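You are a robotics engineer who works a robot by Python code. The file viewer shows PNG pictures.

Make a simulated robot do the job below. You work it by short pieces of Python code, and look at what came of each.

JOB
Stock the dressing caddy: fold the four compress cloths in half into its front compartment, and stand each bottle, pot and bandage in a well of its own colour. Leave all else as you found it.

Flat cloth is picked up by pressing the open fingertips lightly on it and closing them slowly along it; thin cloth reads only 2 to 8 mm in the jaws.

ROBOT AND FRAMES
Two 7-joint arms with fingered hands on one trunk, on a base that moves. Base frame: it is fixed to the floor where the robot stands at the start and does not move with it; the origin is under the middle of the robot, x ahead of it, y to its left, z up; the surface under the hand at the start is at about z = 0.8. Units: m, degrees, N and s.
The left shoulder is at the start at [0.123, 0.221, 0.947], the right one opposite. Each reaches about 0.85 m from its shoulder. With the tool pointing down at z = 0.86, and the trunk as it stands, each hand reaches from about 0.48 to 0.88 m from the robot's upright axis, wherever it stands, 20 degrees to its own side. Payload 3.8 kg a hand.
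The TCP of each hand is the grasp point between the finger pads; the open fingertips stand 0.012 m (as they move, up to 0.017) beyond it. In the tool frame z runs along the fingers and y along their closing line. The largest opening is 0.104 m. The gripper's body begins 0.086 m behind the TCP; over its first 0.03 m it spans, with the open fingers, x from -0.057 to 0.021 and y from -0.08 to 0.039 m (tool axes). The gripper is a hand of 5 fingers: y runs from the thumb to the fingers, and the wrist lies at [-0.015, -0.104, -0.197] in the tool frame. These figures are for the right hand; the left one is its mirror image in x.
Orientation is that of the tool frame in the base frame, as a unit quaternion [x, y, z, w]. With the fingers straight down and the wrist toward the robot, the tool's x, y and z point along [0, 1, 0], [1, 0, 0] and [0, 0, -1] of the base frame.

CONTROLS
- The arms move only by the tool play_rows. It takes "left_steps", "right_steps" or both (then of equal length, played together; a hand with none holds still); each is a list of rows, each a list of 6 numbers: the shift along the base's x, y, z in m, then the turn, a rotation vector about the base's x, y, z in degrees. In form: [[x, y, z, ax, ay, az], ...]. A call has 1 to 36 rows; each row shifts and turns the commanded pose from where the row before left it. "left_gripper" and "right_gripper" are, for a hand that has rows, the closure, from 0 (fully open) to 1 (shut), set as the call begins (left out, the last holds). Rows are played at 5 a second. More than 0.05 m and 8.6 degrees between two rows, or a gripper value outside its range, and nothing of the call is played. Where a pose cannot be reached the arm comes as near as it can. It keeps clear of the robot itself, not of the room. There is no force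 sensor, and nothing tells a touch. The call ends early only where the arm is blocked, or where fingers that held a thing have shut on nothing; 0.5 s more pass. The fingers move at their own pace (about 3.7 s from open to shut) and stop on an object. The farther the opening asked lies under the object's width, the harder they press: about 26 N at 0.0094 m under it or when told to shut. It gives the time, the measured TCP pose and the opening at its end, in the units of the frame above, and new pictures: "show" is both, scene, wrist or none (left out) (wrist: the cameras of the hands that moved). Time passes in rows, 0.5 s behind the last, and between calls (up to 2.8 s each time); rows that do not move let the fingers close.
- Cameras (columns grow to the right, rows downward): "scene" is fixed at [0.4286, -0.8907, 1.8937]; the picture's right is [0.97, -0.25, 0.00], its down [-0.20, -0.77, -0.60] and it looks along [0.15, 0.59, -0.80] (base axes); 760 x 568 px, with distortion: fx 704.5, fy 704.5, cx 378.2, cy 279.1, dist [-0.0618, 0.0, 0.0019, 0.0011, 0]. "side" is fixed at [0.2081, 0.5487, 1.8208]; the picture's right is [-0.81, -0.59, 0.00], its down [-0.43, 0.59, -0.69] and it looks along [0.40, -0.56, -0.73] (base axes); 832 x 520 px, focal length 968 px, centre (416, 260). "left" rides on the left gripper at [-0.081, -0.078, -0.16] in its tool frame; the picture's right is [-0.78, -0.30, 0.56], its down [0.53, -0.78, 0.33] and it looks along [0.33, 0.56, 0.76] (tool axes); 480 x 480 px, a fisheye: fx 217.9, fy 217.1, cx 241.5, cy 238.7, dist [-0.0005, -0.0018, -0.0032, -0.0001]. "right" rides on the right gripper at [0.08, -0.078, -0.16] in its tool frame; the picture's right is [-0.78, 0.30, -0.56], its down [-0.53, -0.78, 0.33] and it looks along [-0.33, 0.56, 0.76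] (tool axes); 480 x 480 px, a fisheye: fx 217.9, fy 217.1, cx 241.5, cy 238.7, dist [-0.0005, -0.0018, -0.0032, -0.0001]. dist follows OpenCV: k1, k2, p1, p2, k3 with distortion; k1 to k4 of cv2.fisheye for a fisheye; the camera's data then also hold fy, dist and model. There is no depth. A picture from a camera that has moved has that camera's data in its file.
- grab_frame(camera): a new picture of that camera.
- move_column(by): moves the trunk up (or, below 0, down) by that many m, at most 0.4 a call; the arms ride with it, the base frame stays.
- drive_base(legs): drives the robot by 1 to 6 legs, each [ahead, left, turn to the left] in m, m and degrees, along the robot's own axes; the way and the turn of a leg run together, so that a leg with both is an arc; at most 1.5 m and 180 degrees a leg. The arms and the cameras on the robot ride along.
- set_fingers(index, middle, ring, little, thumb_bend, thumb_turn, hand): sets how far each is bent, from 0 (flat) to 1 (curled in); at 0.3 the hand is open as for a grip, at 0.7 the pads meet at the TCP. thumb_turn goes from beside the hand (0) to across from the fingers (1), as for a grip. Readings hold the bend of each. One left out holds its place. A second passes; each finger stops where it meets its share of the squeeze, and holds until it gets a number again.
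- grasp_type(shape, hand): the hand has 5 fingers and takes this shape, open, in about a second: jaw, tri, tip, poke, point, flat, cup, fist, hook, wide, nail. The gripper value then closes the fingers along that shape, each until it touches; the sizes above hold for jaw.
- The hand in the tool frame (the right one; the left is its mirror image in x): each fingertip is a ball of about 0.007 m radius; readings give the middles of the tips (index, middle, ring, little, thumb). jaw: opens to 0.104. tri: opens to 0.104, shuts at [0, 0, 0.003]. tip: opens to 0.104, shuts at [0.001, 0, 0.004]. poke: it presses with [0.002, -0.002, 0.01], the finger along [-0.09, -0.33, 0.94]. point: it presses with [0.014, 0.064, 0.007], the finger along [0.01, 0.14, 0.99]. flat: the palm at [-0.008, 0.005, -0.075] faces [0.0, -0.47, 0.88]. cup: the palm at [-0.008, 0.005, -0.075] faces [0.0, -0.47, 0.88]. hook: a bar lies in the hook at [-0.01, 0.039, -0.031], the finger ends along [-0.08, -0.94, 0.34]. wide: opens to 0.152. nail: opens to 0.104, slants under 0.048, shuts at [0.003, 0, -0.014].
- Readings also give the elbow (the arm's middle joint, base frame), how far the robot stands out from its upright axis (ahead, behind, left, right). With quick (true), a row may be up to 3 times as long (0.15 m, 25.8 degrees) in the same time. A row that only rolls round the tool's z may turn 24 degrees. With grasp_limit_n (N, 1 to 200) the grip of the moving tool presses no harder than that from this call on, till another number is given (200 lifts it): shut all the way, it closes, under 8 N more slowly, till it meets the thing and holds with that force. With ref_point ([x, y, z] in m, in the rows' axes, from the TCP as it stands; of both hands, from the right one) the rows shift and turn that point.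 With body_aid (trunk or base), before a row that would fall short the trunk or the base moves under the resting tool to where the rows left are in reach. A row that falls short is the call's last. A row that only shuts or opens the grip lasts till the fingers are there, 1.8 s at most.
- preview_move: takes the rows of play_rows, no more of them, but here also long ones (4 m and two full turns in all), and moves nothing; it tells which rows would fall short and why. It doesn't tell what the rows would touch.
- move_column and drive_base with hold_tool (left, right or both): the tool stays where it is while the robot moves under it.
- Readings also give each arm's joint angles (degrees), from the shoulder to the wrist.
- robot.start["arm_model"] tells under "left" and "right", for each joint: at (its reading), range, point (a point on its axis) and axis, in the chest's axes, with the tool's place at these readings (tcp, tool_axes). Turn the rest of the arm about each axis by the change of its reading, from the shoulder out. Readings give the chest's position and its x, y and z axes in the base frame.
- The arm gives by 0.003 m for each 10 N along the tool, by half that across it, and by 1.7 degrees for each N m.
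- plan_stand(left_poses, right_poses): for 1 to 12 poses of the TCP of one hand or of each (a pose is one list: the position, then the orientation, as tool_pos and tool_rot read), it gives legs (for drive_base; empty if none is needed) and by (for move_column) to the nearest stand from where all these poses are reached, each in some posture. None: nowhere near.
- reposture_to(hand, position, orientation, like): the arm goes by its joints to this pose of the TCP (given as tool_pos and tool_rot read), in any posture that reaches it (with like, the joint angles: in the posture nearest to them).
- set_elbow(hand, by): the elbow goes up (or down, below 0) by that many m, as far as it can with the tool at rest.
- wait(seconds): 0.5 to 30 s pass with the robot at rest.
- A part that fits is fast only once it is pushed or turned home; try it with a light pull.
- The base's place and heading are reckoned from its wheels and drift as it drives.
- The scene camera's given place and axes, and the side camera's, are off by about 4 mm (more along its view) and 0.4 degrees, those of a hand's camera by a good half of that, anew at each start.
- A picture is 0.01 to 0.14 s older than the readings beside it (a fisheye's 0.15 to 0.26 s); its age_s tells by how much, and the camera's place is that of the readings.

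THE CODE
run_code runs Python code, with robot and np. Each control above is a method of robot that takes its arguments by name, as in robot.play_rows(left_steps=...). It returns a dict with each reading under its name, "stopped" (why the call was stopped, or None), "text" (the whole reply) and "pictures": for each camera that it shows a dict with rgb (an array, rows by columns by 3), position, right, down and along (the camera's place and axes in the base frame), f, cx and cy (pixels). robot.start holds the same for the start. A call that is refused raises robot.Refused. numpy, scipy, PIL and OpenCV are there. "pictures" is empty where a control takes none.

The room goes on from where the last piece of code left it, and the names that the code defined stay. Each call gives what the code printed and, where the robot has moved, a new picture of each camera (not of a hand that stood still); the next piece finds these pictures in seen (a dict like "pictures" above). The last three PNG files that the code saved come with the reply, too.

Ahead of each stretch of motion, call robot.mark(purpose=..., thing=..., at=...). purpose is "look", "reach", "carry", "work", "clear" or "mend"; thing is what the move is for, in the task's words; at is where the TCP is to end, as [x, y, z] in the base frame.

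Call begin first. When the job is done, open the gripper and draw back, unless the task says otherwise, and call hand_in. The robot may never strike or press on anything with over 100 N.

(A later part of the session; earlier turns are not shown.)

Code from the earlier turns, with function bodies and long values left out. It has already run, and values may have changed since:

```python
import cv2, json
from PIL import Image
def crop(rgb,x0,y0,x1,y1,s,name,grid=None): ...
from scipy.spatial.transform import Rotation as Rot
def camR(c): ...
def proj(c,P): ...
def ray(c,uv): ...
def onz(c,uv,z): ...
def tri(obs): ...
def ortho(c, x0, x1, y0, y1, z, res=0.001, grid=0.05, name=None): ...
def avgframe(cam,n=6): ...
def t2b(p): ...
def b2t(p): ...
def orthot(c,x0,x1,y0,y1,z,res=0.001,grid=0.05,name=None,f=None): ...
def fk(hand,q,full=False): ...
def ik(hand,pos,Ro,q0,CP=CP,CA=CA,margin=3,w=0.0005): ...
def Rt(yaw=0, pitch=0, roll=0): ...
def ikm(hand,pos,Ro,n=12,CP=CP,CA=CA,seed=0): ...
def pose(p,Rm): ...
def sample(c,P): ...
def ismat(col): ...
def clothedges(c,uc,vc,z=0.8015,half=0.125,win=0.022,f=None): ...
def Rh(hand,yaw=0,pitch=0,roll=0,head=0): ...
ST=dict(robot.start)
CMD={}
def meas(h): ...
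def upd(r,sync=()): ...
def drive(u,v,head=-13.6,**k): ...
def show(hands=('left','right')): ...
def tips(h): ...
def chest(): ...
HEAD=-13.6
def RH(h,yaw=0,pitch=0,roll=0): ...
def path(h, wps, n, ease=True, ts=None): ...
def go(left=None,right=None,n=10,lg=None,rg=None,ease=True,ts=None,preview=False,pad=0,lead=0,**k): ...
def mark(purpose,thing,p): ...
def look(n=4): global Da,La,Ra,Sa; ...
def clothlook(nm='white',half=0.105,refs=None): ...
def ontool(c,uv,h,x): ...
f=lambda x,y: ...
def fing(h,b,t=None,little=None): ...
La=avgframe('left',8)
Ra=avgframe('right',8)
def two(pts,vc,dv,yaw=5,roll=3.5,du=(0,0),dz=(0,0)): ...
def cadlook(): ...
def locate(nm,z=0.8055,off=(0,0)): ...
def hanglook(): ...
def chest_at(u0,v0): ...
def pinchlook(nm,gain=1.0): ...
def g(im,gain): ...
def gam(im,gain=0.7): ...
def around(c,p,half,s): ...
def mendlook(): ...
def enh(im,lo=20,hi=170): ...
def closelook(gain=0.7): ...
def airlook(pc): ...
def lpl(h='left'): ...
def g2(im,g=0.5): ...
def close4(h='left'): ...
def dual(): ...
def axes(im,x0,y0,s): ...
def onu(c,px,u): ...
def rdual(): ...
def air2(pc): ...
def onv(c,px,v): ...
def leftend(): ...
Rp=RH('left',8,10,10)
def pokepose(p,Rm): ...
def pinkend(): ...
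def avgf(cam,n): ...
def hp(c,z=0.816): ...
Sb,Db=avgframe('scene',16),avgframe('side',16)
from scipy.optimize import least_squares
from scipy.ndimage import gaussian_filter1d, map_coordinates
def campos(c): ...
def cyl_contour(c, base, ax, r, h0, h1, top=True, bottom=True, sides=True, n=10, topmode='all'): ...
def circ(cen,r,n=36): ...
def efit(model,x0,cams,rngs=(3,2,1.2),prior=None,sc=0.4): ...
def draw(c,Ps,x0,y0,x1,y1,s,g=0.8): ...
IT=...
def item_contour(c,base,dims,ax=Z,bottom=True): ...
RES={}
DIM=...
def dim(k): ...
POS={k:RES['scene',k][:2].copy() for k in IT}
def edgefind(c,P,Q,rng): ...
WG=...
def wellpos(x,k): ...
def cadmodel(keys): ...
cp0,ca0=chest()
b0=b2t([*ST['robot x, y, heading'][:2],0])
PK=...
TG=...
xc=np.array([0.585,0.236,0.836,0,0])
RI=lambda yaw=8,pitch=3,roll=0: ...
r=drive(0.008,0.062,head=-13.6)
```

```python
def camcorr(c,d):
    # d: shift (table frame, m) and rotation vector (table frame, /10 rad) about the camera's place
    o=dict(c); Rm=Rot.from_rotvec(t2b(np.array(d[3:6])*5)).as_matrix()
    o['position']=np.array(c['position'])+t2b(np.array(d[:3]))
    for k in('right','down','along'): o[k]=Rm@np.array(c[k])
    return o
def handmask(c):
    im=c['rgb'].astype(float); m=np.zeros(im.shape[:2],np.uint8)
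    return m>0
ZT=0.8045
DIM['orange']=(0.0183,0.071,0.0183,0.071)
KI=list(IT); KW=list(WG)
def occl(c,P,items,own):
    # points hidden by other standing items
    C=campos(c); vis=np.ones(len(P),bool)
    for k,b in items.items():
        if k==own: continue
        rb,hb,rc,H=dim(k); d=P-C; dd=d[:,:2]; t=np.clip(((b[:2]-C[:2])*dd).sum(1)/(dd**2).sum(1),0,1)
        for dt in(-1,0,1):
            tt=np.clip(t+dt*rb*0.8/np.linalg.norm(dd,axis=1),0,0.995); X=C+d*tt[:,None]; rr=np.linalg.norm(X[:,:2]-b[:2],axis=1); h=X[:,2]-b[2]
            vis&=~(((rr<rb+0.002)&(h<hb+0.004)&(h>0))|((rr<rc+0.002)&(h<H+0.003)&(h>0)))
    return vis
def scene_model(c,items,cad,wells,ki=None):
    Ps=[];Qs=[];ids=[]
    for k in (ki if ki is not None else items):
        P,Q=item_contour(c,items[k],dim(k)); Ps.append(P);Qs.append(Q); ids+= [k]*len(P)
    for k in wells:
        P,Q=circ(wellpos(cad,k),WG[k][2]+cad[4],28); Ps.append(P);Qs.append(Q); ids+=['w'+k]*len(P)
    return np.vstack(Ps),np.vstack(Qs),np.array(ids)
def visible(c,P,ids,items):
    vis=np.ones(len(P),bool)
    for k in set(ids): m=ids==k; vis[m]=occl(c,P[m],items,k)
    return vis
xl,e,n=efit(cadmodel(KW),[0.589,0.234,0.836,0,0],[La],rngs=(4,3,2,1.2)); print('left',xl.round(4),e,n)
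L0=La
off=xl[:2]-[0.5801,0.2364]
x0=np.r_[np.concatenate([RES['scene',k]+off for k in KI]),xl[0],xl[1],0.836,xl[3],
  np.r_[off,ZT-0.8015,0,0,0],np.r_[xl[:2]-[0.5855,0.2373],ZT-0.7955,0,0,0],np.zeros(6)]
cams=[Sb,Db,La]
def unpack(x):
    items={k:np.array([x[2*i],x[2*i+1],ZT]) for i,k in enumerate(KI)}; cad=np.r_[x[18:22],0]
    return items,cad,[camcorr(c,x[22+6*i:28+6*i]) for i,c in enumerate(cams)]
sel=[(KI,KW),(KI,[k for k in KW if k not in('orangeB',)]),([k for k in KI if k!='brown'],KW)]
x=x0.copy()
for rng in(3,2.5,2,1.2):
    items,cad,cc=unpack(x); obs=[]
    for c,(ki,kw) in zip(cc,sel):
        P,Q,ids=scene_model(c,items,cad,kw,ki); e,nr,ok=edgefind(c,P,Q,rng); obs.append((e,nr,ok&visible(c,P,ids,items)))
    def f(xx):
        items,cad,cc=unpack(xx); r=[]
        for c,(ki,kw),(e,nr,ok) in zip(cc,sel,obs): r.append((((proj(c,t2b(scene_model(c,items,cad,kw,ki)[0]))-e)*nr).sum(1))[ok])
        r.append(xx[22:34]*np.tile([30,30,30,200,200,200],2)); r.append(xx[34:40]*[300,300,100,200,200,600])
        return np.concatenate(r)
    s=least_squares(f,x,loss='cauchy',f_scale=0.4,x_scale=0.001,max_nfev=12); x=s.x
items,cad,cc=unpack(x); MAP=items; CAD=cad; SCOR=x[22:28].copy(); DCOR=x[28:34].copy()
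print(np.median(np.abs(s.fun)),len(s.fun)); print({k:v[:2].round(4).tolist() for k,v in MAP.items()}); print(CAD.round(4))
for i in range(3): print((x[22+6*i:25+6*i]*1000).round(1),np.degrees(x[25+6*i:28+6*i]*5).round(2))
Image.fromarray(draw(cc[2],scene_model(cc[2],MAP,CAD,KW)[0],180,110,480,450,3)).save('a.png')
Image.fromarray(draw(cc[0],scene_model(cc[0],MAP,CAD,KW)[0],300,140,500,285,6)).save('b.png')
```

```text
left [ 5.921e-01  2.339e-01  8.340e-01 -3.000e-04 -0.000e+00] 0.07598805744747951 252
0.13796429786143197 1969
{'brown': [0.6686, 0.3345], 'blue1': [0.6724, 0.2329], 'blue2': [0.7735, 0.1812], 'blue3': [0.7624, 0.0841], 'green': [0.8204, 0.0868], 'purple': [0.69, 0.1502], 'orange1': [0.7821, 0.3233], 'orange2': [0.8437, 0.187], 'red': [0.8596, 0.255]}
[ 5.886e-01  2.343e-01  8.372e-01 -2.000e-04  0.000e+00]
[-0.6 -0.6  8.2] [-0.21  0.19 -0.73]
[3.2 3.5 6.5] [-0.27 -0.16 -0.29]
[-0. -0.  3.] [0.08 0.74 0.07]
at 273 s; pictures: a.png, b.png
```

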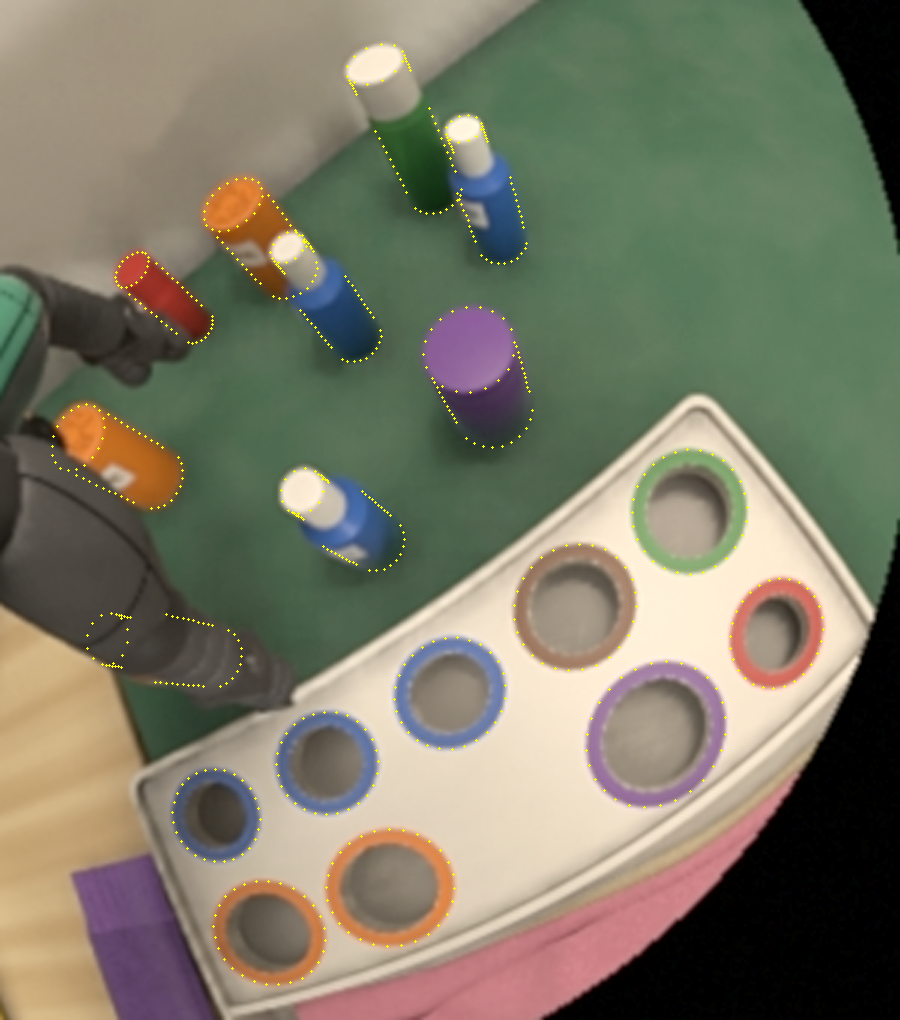

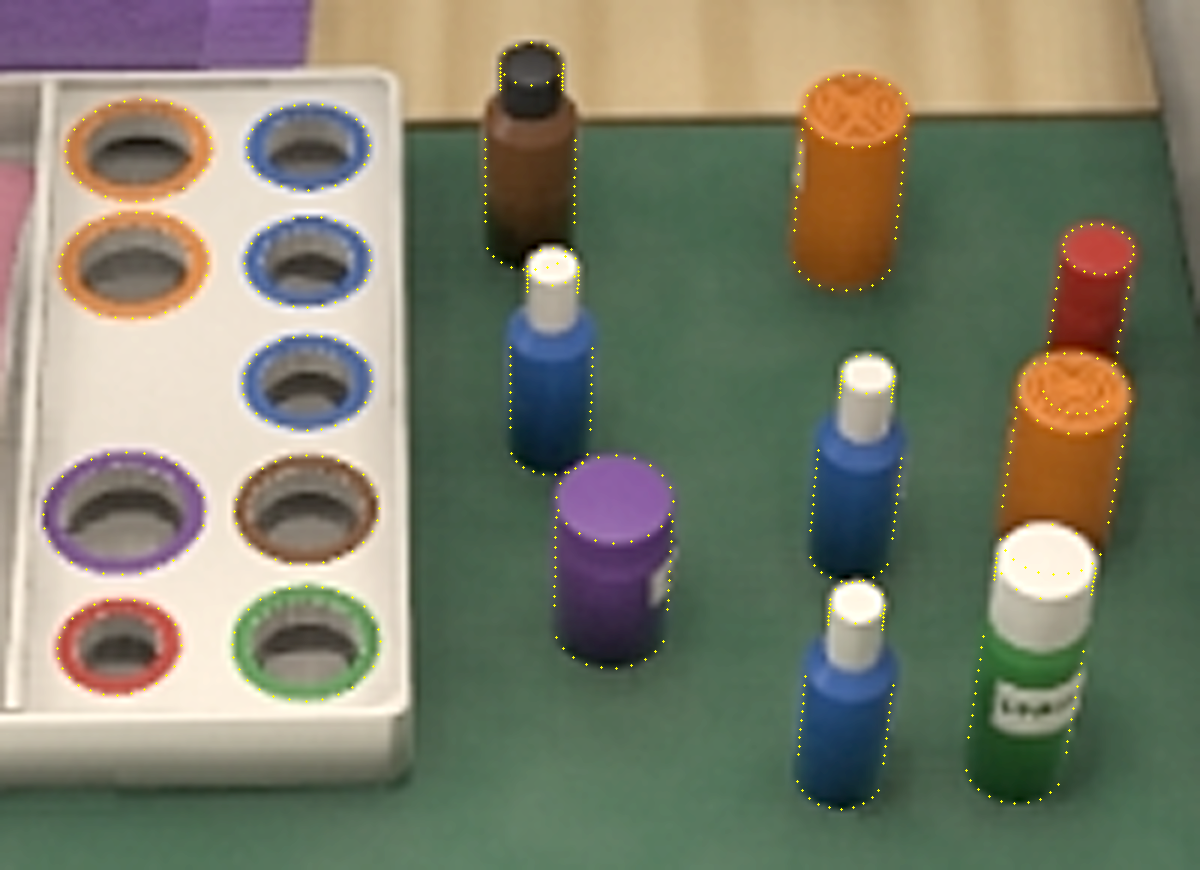

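```python
STAND=dict(MAP)          # items standing (table or wells): name -> base point
FREE=set(KW)
POLY=np.array([(0,265),(95,270),(138,220),(180,195),(199,202),(203,250),(218,262),(238,300),(215,333),(178,308),(148,372),(118,434),(60,445),(0,335)],np.int32)
def fmask(c):
    im=cv2.GaussianBlur(c['rgb'],(0,0),0.8).astype(float); mx=im.max(2); mn=im.min(2)
    m=((mx-mn)<0.16*mx+4)&(mx<85); reg=np.zeros((480,480),np.uint8); cv2.fillPoly(reg,[np.array([(150,190),(255,190),(275,270),(290,350),(230,355),(150,330)],np.int32)],1)
    m=(m&(reg>0)).astype(np.uint8); m=cv2.morphologyEx(m,cv2.MORPH_OPEN,np.ones((3,3))); cv2.fillPoly(m,[POLY],1)
    return cv2.dilate(m,np.ones((5,5)))>0
LD=np.array([0,0,0.003,0.0003,0.0026,0.0002]); TOFF=np.zeros(3); VW=[]
def loc(n=4,skip=(),extra=None,rngs=(4,3,2,1.2),quiet=False):
    global La,LD,Lc
    La=avgframe('left',n); La['mask']=fmask(La)
    if extra is not None: La['mask']|=extra(camcorr(La,LD))
    its={k:b for k,b in STAND.items() if k not in skip}; d=LD.copy()
    for rng in rngs:
        c=camcorr(La,d); P,Q,ids=scene_model(c,its,CAD,KW) ; e,nr,ok=edgefind(c,P,Q,rng); La['_f']=c['_f']
        ok&=visible(c,P,ids,STAND)&~((P[:,2]<CAD[2]-0.001)&(P[:,0]<0.63))
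        Pb=t2b(P[ok]); e=e[ok]; nr=nr[ok]
        s=least_squares(lambda dd:np.r_[((proj(camcorr(La,dd),Pb)-e)*nr).sum(1),(dd-LD)*[20,20,20,60,60,60]],d,loss='cauchy',f_scale=0.4,x_scale=0.001); d=s.x
    LD=d; Lc=camcorr(La,d); p,Rm=meas('left'); Rc=Rot.from_rotvec(t2b(d[3:]*5)).as_matrix()
    pm=b2t(Lc['position']+Rc@(p+Rm@TOFF-np.array(La['position'])))
    VW.append((Lc,dict(ST),d.copy()))
    if not quiet: print('fit',round(float(np.median(np.abs(s.fun))),2),len(s.fun),'cam',(d[:3]*1000).round(1),np.degrees(d[3:]*5).round(2),'TCP in map',pm.round(4),'map-told',((pm-b2t(p))*1000).round(1))
    return pm,Rc@Rm
def ball(c,P,r=0.007,n=24):
    d=np.array(P)-campos(c); d/=np.linalg.norm(d); e1=np.cross(d,[0,0,1.]); e1/=np.linalg.norm(e1); e2=np.cross(d,e1); g=np.linspace(0,2*np.pi,n,endpoint=False)
    return np.array(P)+r*(np.cos(g)[:,None]*e1+np.sin(g)[:,None]*e2)
def mtips(pm,Rm): return pm+b2t(np.array(ST['left_fingertips'])@Rm.T)
def win(c,P,half,s,Ps,g=0.7):
    x,y=proj(c,t2b(P))[0].round().astype(int); H,W=c['rgb'].shape[:2]; x=int(np.clip(x,half,W-half)); y=int(np.clip(y,half,H-half))
    return draw(c,Ps,x-half,y-half,x+half,y+half,s,g)
def fixed(n=4):
    global Sc,Dc
    Sc=camcorr(avgframe('scene',n),SCOR); Dc=camcorr(avgframe('side',n),DCOR)
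def pickview(k,pm,Rm):
    fixed(); T=mtips(pm,Rm)[[0,1,4]]; out=[]
    for c,half,s in((Lc,50,6),(Sc,30,10),(Dc,50,6)):
        Ps=np.vstack([ball(c,t) for t in T]+[item_contour(c,STAND[k],dim(k))[0]]); out.append(win(c,(pm+STAND[k]+[0,0,dim(k)[3]])/2,half,s,Ps))
    Image.fromarray(np.hstack(out)).save('a.png')
mark('reach','purple pot',[0.690,0.150,0.860])
R0=RI(8,3,0)
go(left=[([0.684,0.172,0.928],R0),([0.690,0.150,0.893],R0)],n=8,lg=0.48)
show(('left',)); pm,Rm=loc(); print(ST['left_fingertips']); pickview('purple',pm,Rm)
```

```text
left t-pos [0.6896 0.1497 0.8934] err mm [-0.4 -0.3  0.4] rot err [ 0.01 -0.21 -0.1 ] w 0.0531 bend [0.49, 0.5, 0.95, 0.96, 0.51, 1.0] q [120.3, 35.1, -77.2, 91.6, 66.4, -79.5, 47.8]
fit 0.11 440 cam [-1.2 -0.6  2.8] [0.16 0.65 0.09] TCP in map [0.6866 0.1496 0.8953] map-told [-3.1 -0.1  1.9]
[[-0.0085, 0.034, 0.0036], [0.009, 0.0339, 0.0036], [0.0253, -0.0071, -0.0565], [0.0355, -0.0081, -0.0621], [-0.0005, -0.0351, 0.0028]]
at 276 s; pictures: scene, left, side, a.png
```

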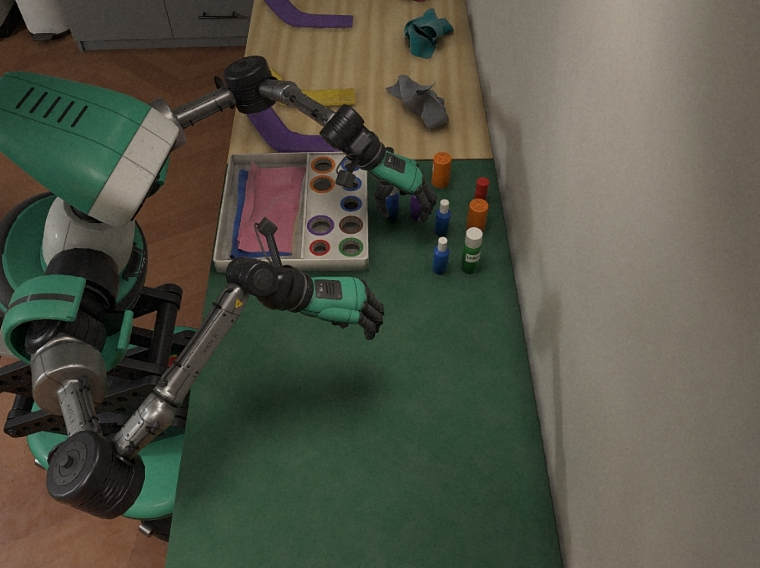

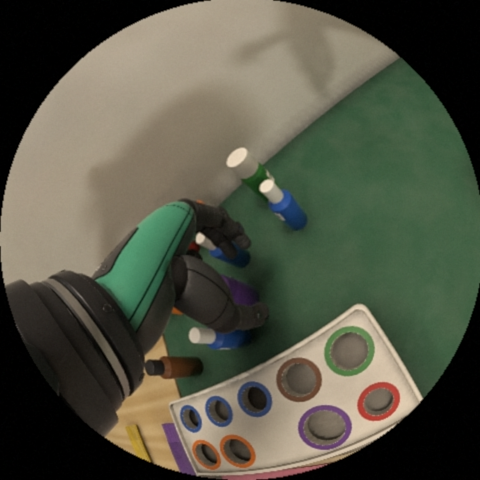

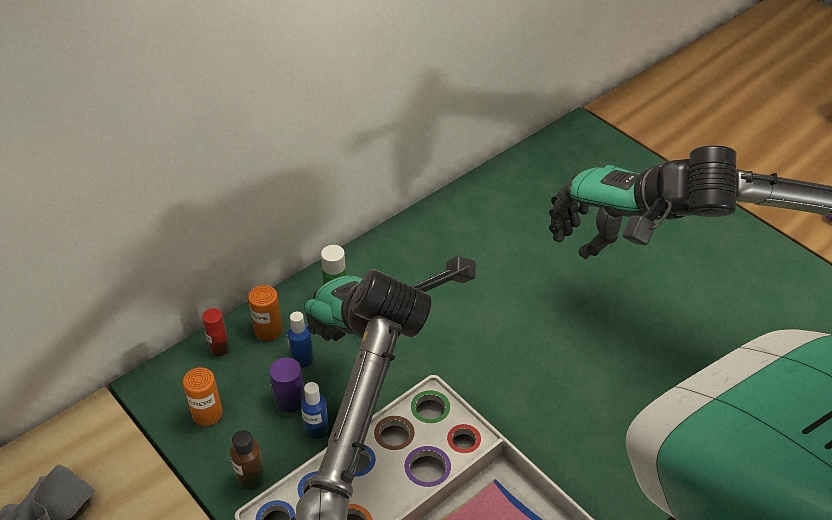

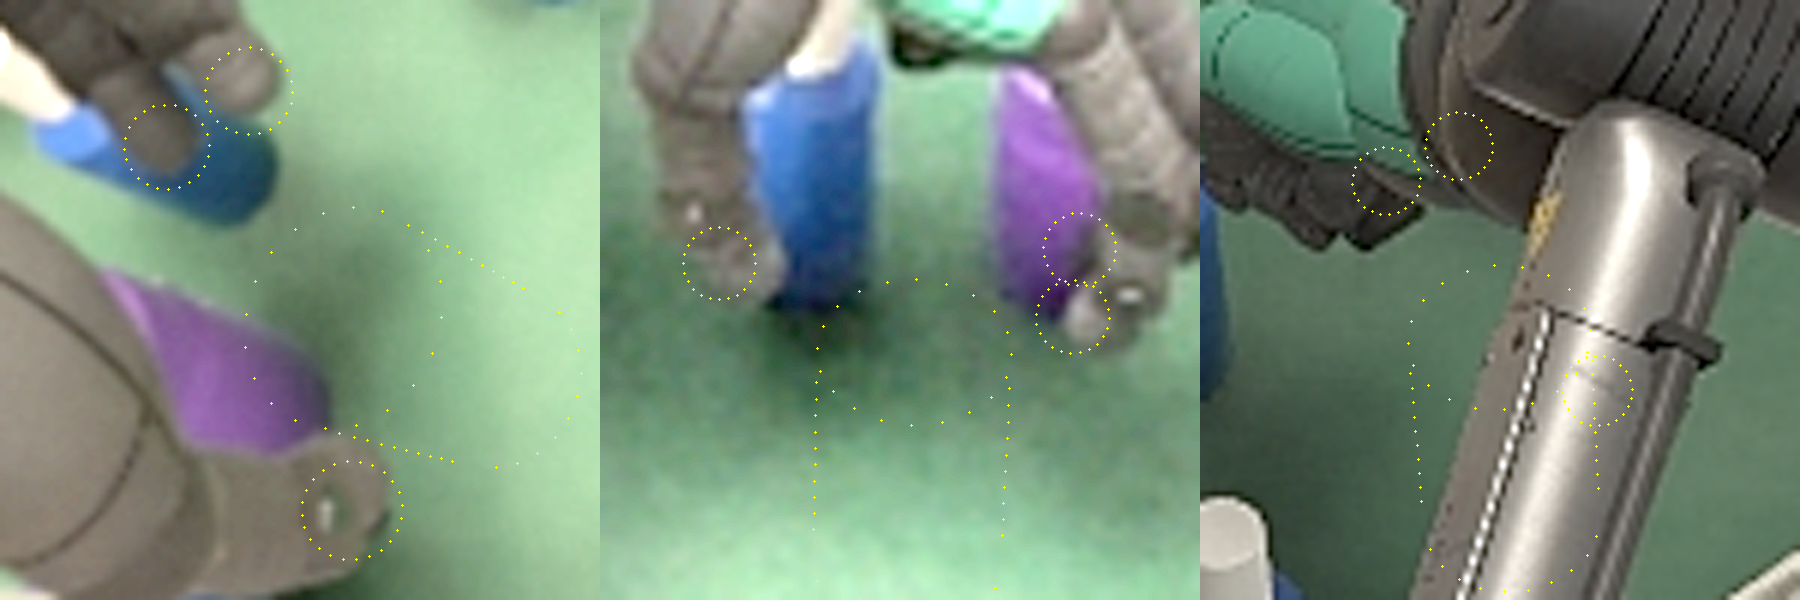

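```python
fixed(8)
P0=b2t(onz(Dc,(286,369),ZT+0.064)[0]); print(P0)
x,e,n=efit(lambda x,c:item_contour(c,[x[0],x[1],ZT],dim('purple')),P0[:2],[Dc],rngs=(4,3,2,1.2)); print('side',x,e,n)
STAND['purple']=np.array([x[0],x[1],ZT])
for k in KI:
    for nm,c in(('side',Dc),('scene',Sc)):
        x,e,n=efit(lambda x,c:item_contour(c,[x[0],x[1],ZT],dim(k)),STAND[k][:2],[c],rngs=(1.5,1.2)); print(k,nm,((x-STAND[k][:2])*1000).round(1),round(e,2),n,end=' | ')
    print()
Ps=scene_model(Dc,STAND,CAD,KW)[0]
Image.fromarray(draw(Dc,Ps,170,235,420,500,4)).save('a.png')
Image.fromarray(draw(Sc,scene_model(Sc,STAND,CAD,KW)[0],300,130,500,285,6)).save('b.png')
Image.fromarray(draw(Lc,scene_model(Lc,STAND,CAD,KW)[0],130,130,330,400,4)).save('c.png')
```

```text
[0.72977491 0.2308432  0.8685    ]
side [0.7302438  0.23200918] 0.25256547891635833 45
brown side [-0.2  0.3] 0.39 54 | brown scene [ 0.1 -1. ] 0.25 34 | 
blue1 side [-0.7  0. ] 0.38 54 | blue1 scene [ 0.1 -1.2] 0.39 43 | 
blue2 side [-0.2 -0. ] 0.23 51 | blue2 scene [-0.  -0.1] 0.12 54 | 
blue3 side [-0.1  1. ] 0.49 38 | blue3 scene [ 0.  -0.1] 0.14 53 | 
green side [ 0.1 -0. ] 0.28 48 | green scene [ 0.  -0.2] 0.16 54 | 
purple side [ 0. -0.] 0.25 45 | purple scene [ 0.  -2.1] 0.3 43 | 
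orange1 side [-0.4 -0.2] 0.3 49 | orange1 scene [-0.4  0.4] 0.24 50 | 
orange2 side [ 0.1 -0.3] 0.31 49 | orange2 scene [-0.1  0.3] 0.21 41 | 
red side [-0.1 -0.1] 0.26 49 | red scene [-0.2  0.5] 0.27 43 |
at 276 s; pictures: a.png, b.png, c.png
```

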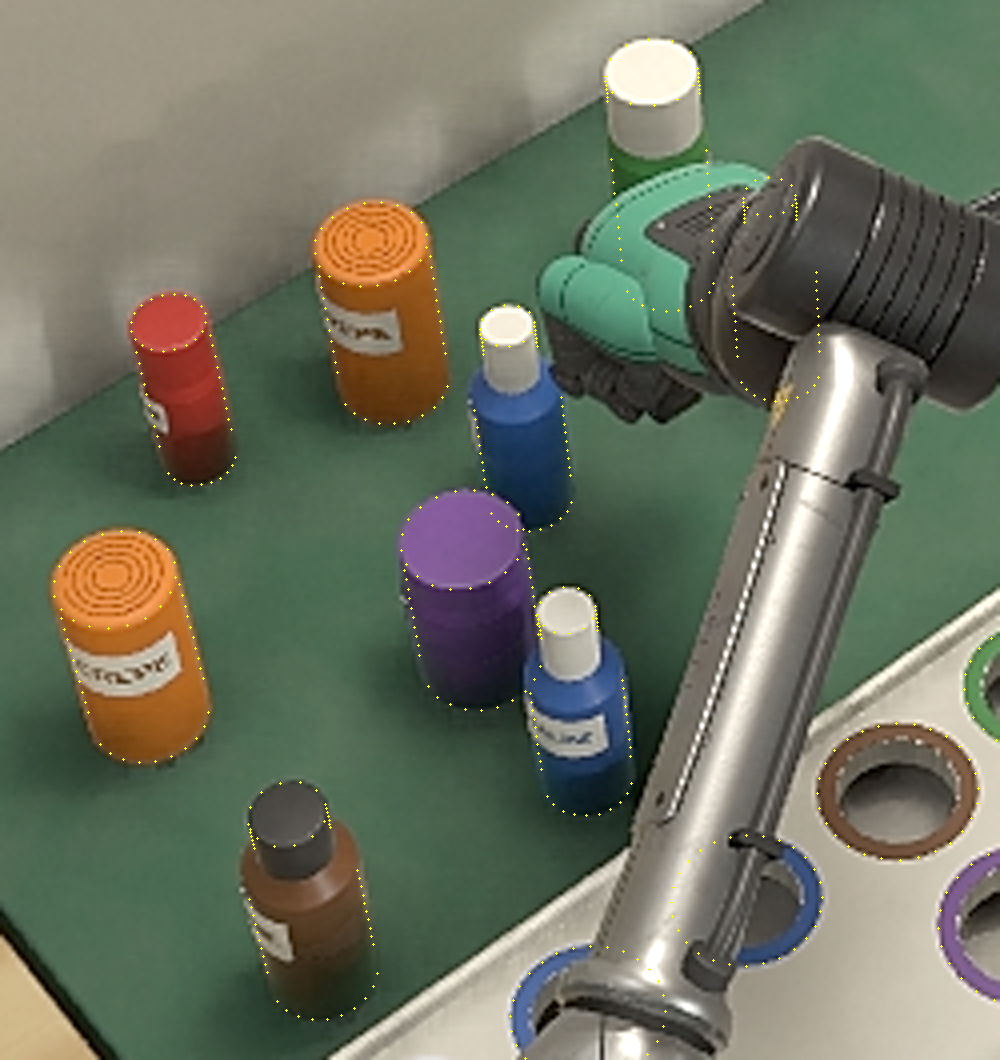

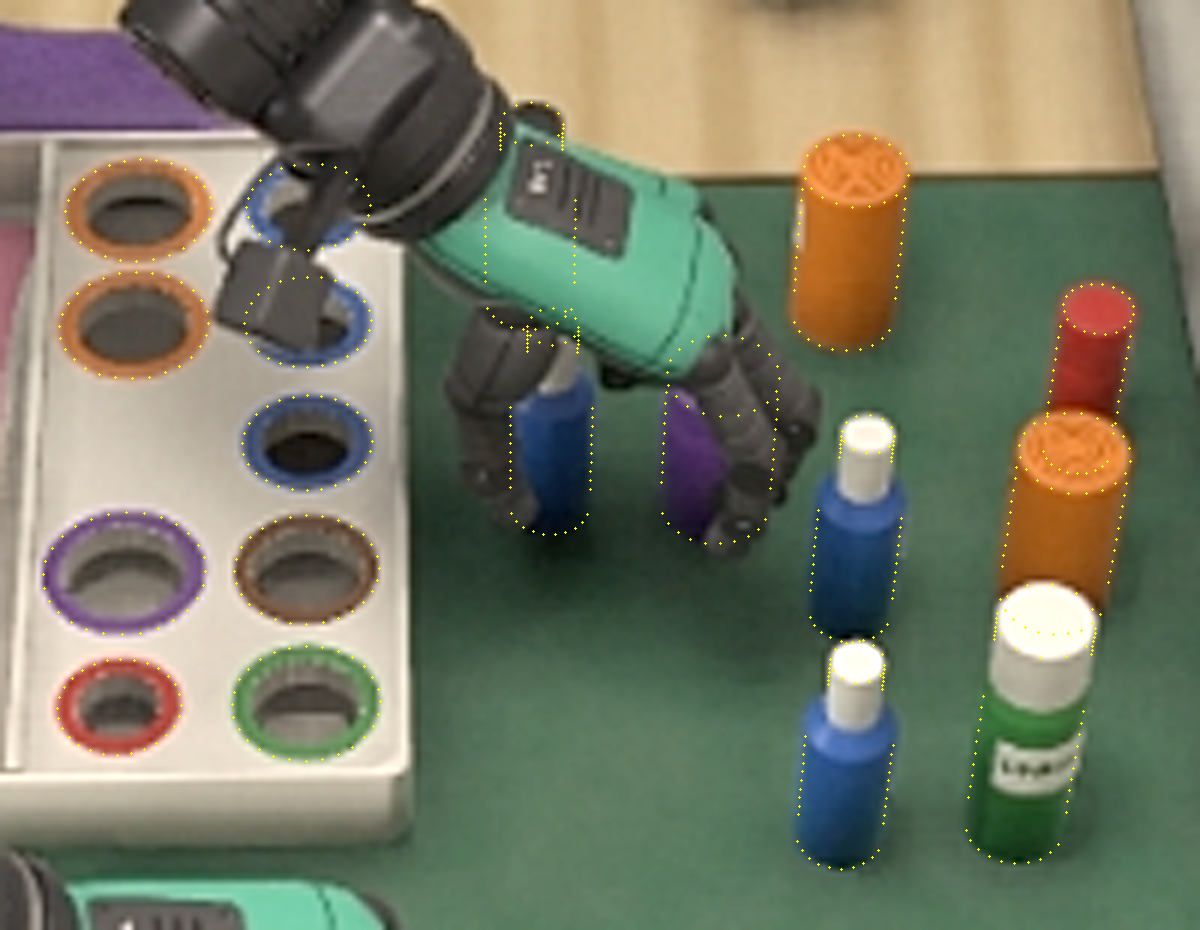

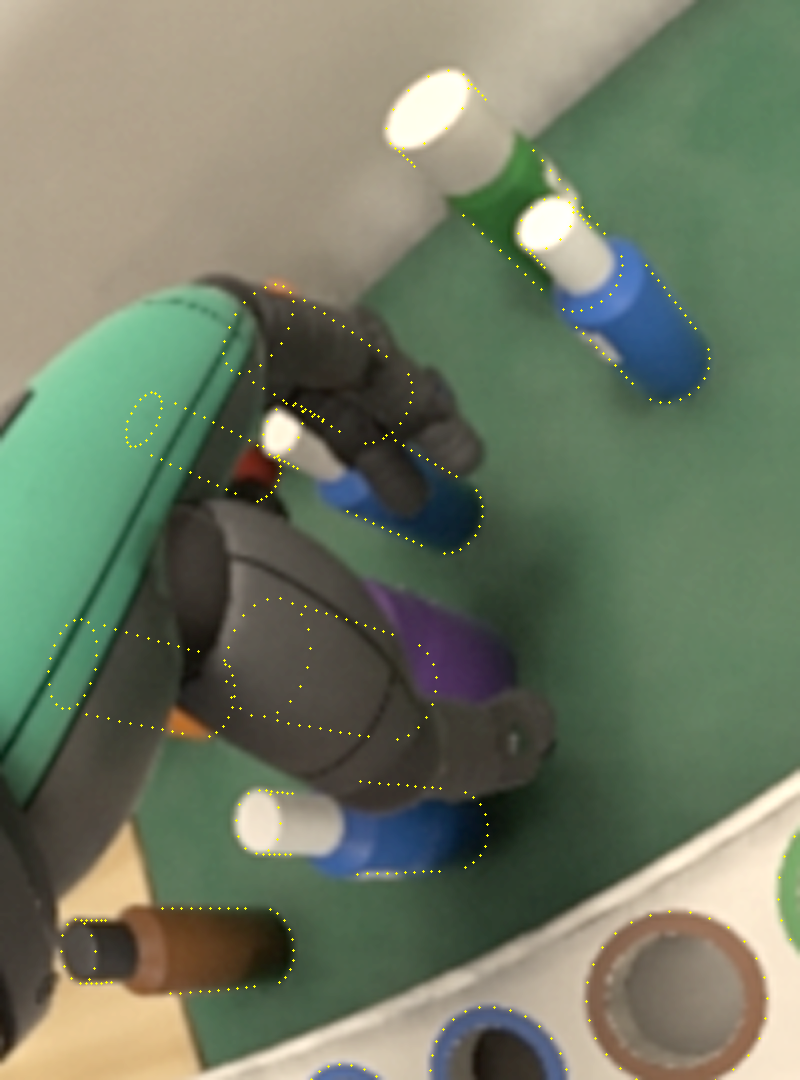

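```python
TOFF=np.array([-0.0003,0.0028,-0.0012])
pm,Rm=loc(10); fixed(16)
x,e,n=efit(lambda x,c:item_contour(c,[x[0],x[1],ZT],dim('purple')),STAND['purple'][:2],[Dc],rngs=(2,1.2)); print('purple',x,e,n)
T=mtips(pm,Rm)[[0,1,4]]; rows=[]
for c,half,s in((Lc,16,16),(Sc,10,26)):
    rows.append(np.hstack([cv2.resize(win(c,t,half,s,ball(c,t,n=16),0.6),(512,512)) for t in T]))
Image.fromarray(np.vstack(rows)).save('a.png')
Image.fromarray(draw(Lc,scene_model(Lc,STAND,CAD,KW)[0],170,220,290,360,6)).save('c.png')
```

```text
fit 0.11 436 cam [-1.2 -0.7  2.8] [0.16 0.65 0.09] TCP in map [0.6893 0.1489 0.8966] map-told [-0.4 -0.8  3.2]
purple [0.73027646 0.23199435] 0.23640798710681776 45
at 276 s; pictures: a.png, c.png
```

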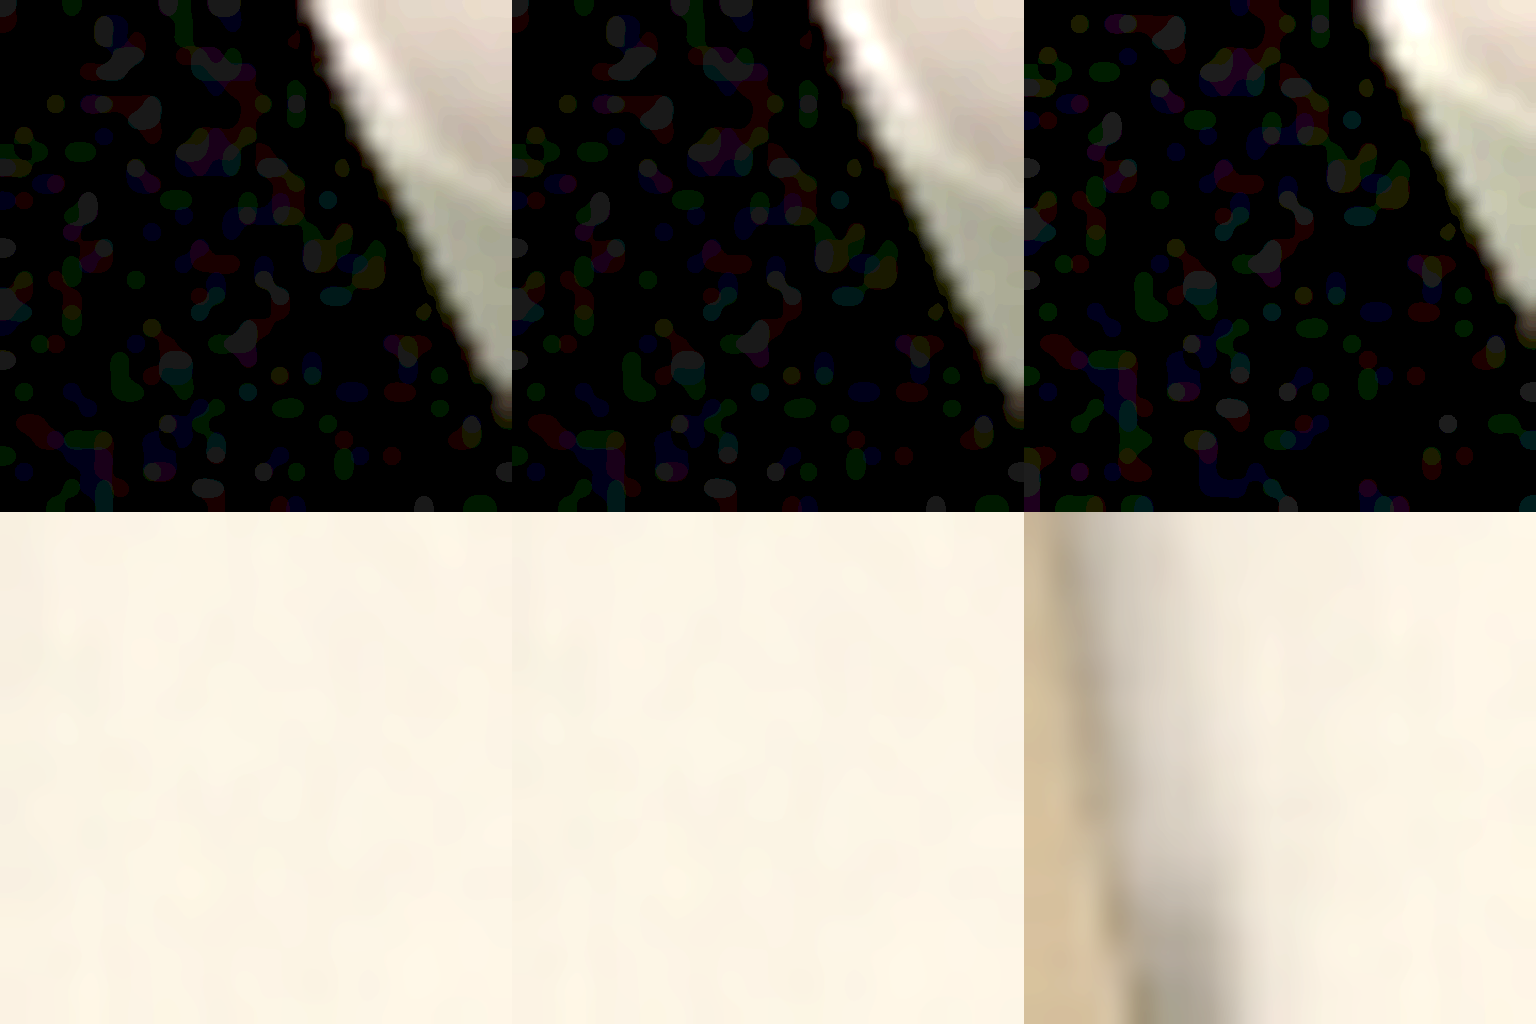

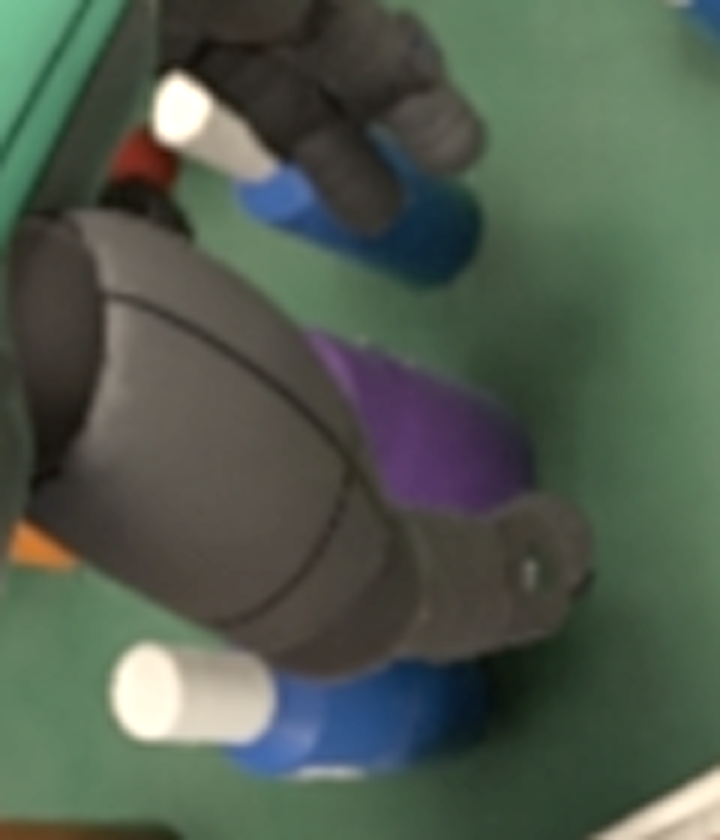

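```python
def _mk():
    Tm=Rot.from_euler('z',-13.6,degrees=True).as_matrix(); Rb=np.array([[0,1,0],[1,0,0],[0,0,-1.]]).T
    def t2b(p): return np.array(p,float)@Tm.T
    def b2t(p): return np.array(p,float)@Tm
    def Rt(yaw=0,pitch=0,roll=0): return Rot.from_euler('z',yaw,degrees=True).as_matrix()@Rot.from_euler('y',-pitch,degrees=True).as_matrix()@Rot.from_euler('x',roll,degrees=True).as_matrix()@Rb
    return t2b,b2t,Rt
t2b,b2t,Rt=_mk()
print(HEAD,b2t(meas('left')[0]).round(4),np.abs(RI(8,3,0)-CMD['left'][1]).max())
pm,Rm=loc(10); TP=mtips(pm,Rm)[[0,1,4]]; rows=[]
for c,half,s in((Lc,16,16),(Sc,10,26)):
    rows.append(np.hstack([cv2.resize(win(c,t,half,s,ball(c,t,n=16),0.6),(512,512)) for t in TP]))
Image.fromarray(np.vstack(rows)).save('a.png')
```

```text
-13.6 [0.6896 0.1497 0.8934] 1.1102230246251565e-16
fit 0.11 437 cam [-1.2 -0.7  2.8] [0.17 0.65 0.09] TCP in map [0.6892 0.1489 0.8966] map-told [-0.4 -0.8  3.2]
at 276 s; pictures: a.png
```

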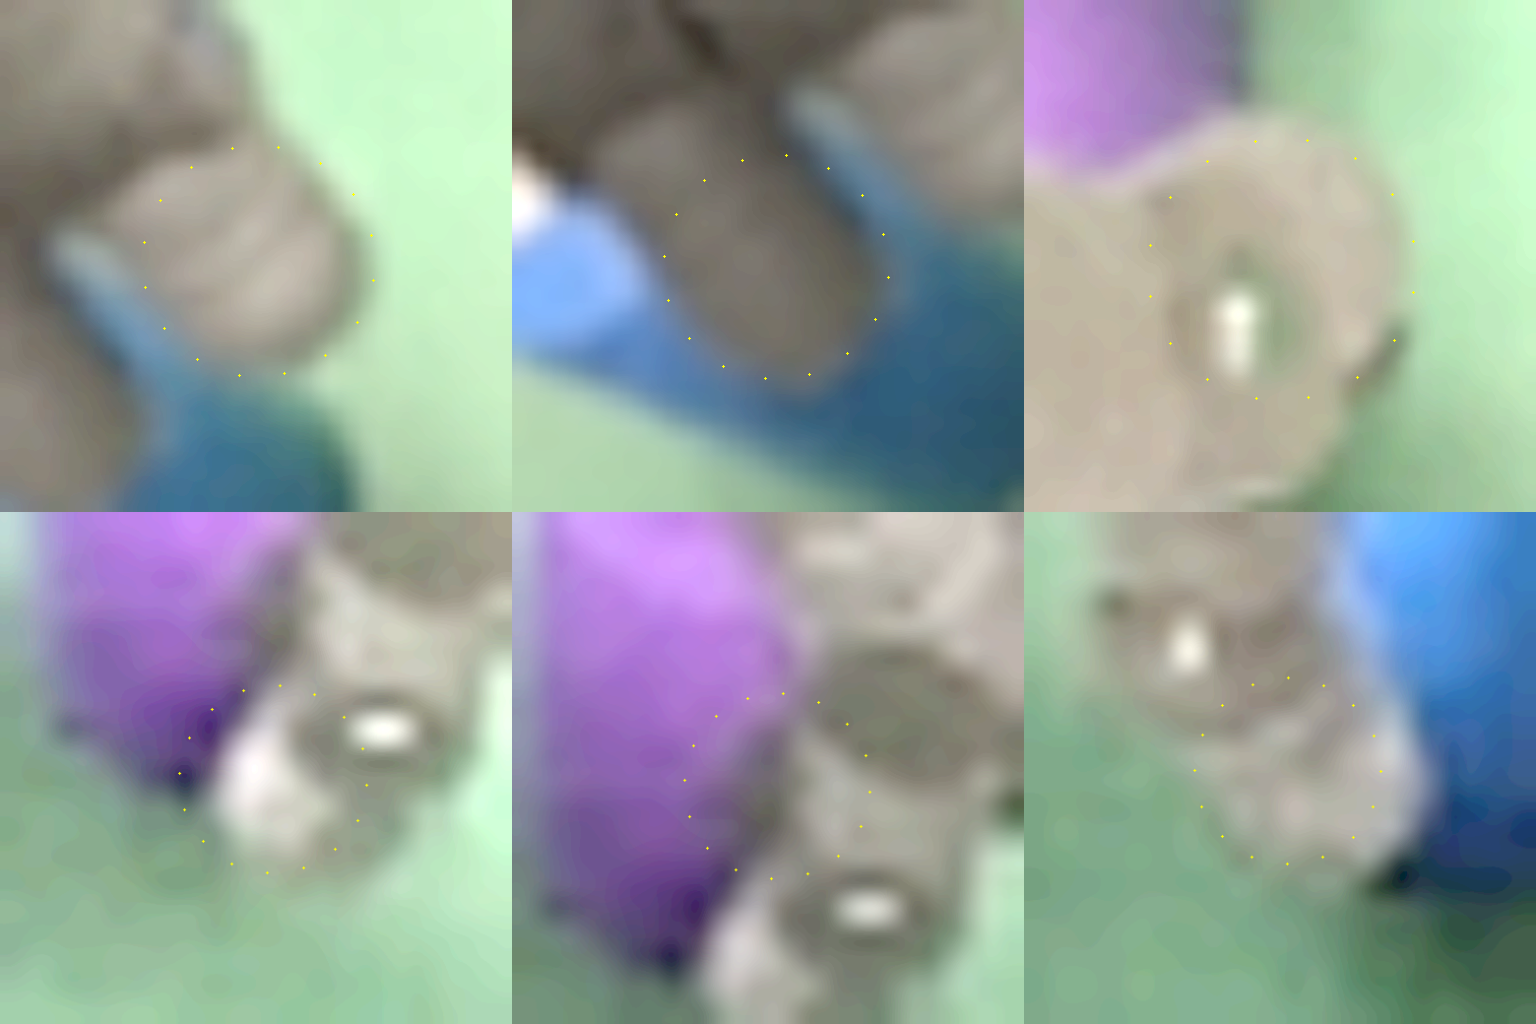

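```python
TOFF=np.array([0.0014,0.0043,0.002])
pm,Rm=loc(4); OFS=pm-b2t(CMD['left'][0])     # map minus commanded
def cm(p): return (np.array(p,float)-OFS).tolist()
def sync():
    global OFS,PM,RM
    OFS=PM-b2t(CMD['left'][0])
def pickview(k,pm,Rm):
    fixed(); TP=mtips(pm,Rm)[[0,1,4]]; out=[]
    for c,half,s in((Lc,50,6),(Sc,30,10),(Dc,50,6)):
        Ps=np.vstack([ball(c,t) for t in TP]+[item_contour(c,STAND[k],dim(k))[0]]); out.append(win(c,(pm+STAND[k]+[0,0,dim(k)[3]])/2,half,s,Ps))
    Image.fromarray(np.hstack(out)).save('a.png')
def itemcheck(k,cams=None):
    for nm,c in(('left',Lc),('scene',Sc),('side',Dc)):
        def md(x,c):
            return item_contour(c,[x[0],x[1],STAND[k][2]],dim(k))
        x,e,n=efit(md,STAND[k][:2],[c],rngs=(2.5,1.5,1.2),prior=lambda x:(x-STAND[k][:2])*50); print(' ',k,nm,((x-STAND[k][:2])*1000).round(1),round(e,2),n,end=' |')
    print()
RG=RI(8,3,0); b=STAND['blue1']
mark('reach','blue bottle',[b[0],b[1],0.886])
go(left=[(cm([0.685,0.175,0.915]),RG),(cm([b[0],b[1],0.912]),RG)],n=7,lg=0.70)
show(('left',)); PM,RM=loc(skip=('purple',)); sync(); pickview('blue1',PM,RM); itemcheck('blue1'); itemcheck('purple')
```

```text
fit 0.1 435 cam [-1.2 -0.7  2.7] [0.17 0.65 0.09] TCP in map [0.6911 0.1504 0.8934] map-told [1.5 0.7 0. ]
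left t-pos [0.6717 0.233  0.9116] err mm [0.3 0.5 0. ] rot err [ 0.01 -0.21 -0.1 ] w 0.0296 bend [0.58, 0.58, 0.95, 0.96, 0.59, 1.0] q [120.5, 48.4, -74.2, 97.8, 71.4, -79.8, 40.6]
fit 0.11 528 cam [-0.9 -2.8  3.5] [0.12 0.61 0.05] TCP in map [0.6736 0.2313 0.9124] map-told [ 2.  -1.6  0.8]
  blue1 left [-0.5  0.2] 0.32 34 |  blue1 scene [-0.3 -0. ] 0.26 56 |  blue1 side [-1.1  0.6] 0.32 43 |
  purple left [0.4 0.5] 0.16 26 |  purple scene [0.4 0.6] 0.2 52 |  purple side [-0.   0.5] 0.22 42 |
at 278 s; pictures: scene, left, side, a.png
```

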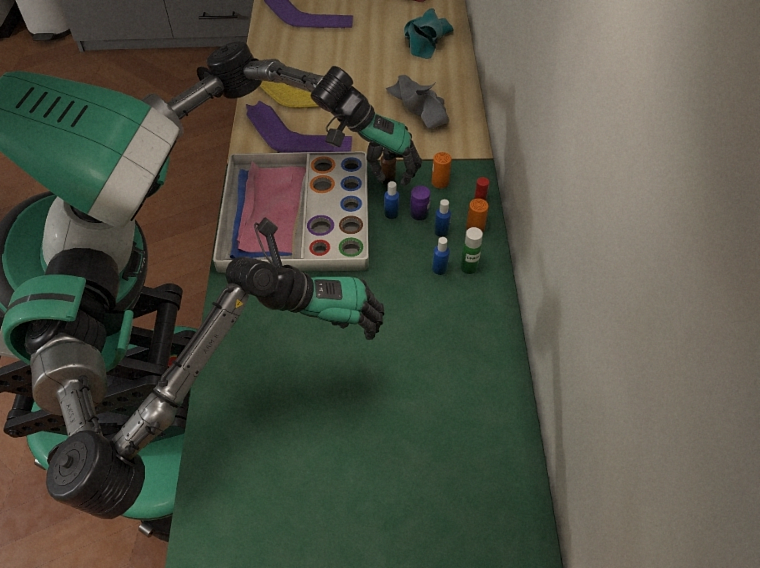

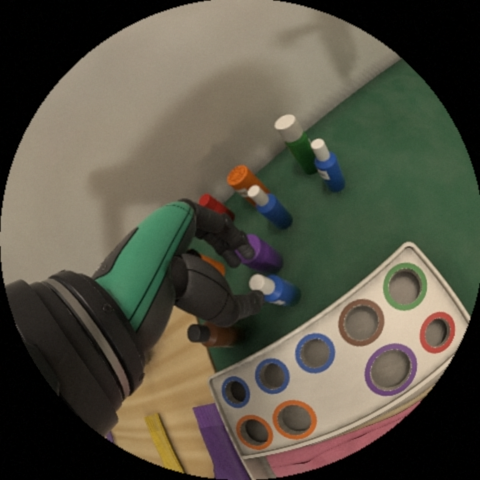

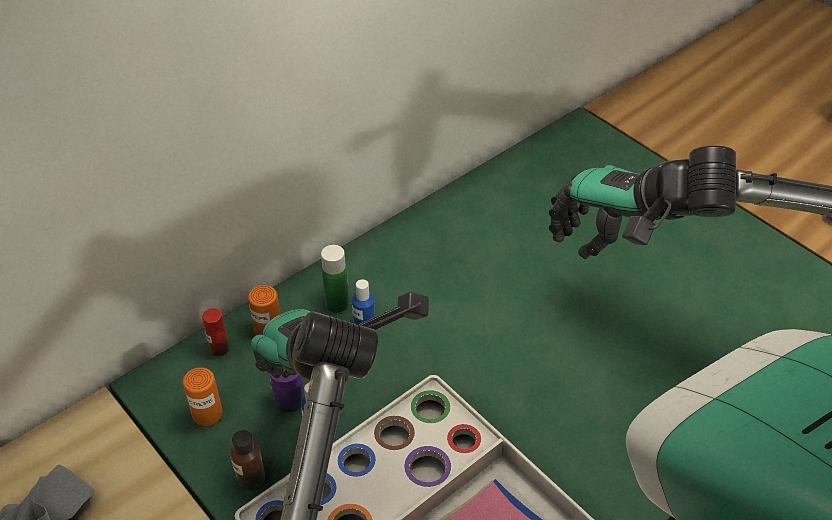

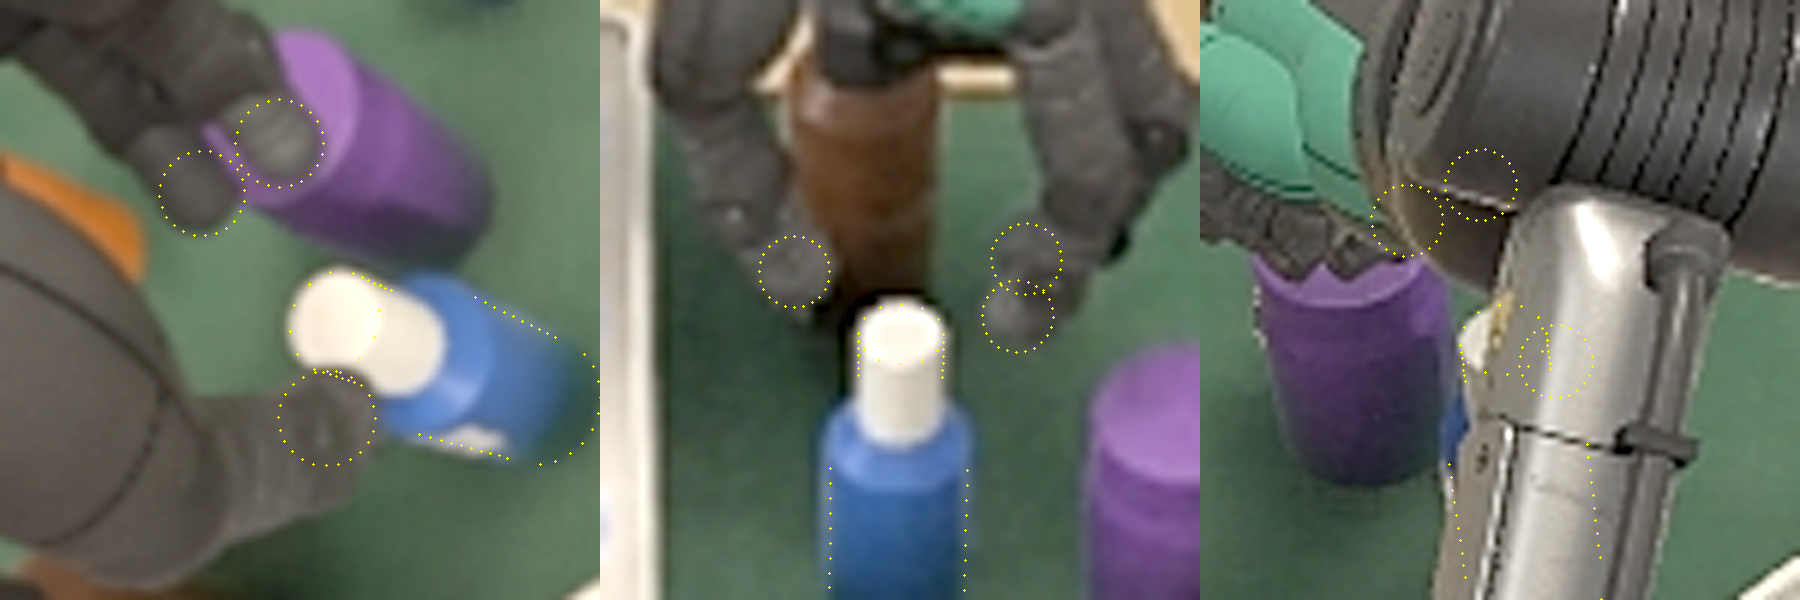

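```python
STAND['purple']=STAND['purple']+[0.0003,0.0005,0]
HELD={}
def grip(k,zt,RG,force=10,n=4,dxy=(0,0)):
    b=STAND[k]; p=[b[0]+dxy[0],b[1]+dxy[1],zt]
    cur=b2t(CMD['left'][0])+OFS
    go(left=[(cm([p[0],p[1],cur[2]-0.35*(cur[2]-zt)]),RG),(cm(p),RG)],n=n)
    r=robot.play_rows(left_steps=[[0.]*6],left_gripper=1.0,grasp_limit_n=force); upd(r)
    show(('left',)); print(ST['left_fingertips'])
grip('blue1',0.886,RG)
PM,RM=loc(); sync(); pickview('blue1',PM,RM); itemcheck('blue1')
```

```text
left t-pos [0.6705 0.2343 0.8854] err mm [0.4 0.3 0.3] rot err [ 0.17 -0.21 -0.09] w 0.0093 bend [0.67, 0.7, 0.98, 0.99, 0.64, 1.0] q [117.6, 49.9, -74.9, 100.2, 69.3, -77.5, 41.9]
[[-0.009, 0.0114, 0.0042], [0.0095, 0.0068, 0.0041], [0.0246, -0.0075, -0.0605], [0.0364, -0.0085, -0.0655], [0.0003, -0.0153, 0.0027]]
fit 0.12 514 cam [-0.8 -0.   3.3] [0.11 0.68 0.08] TCP in map [0.6723 0.2355 0.8858] map-told [1.8 1.2 0.4]
  blue1 left [-0.1  3.3] 0.31 21 |  blue1 scene [-1.9  4.7] 0.33 55 |  blue1 side [-1.3  1.2] 0.35 34 |
at 281 s; pictures: scene, left, side, a.png
```

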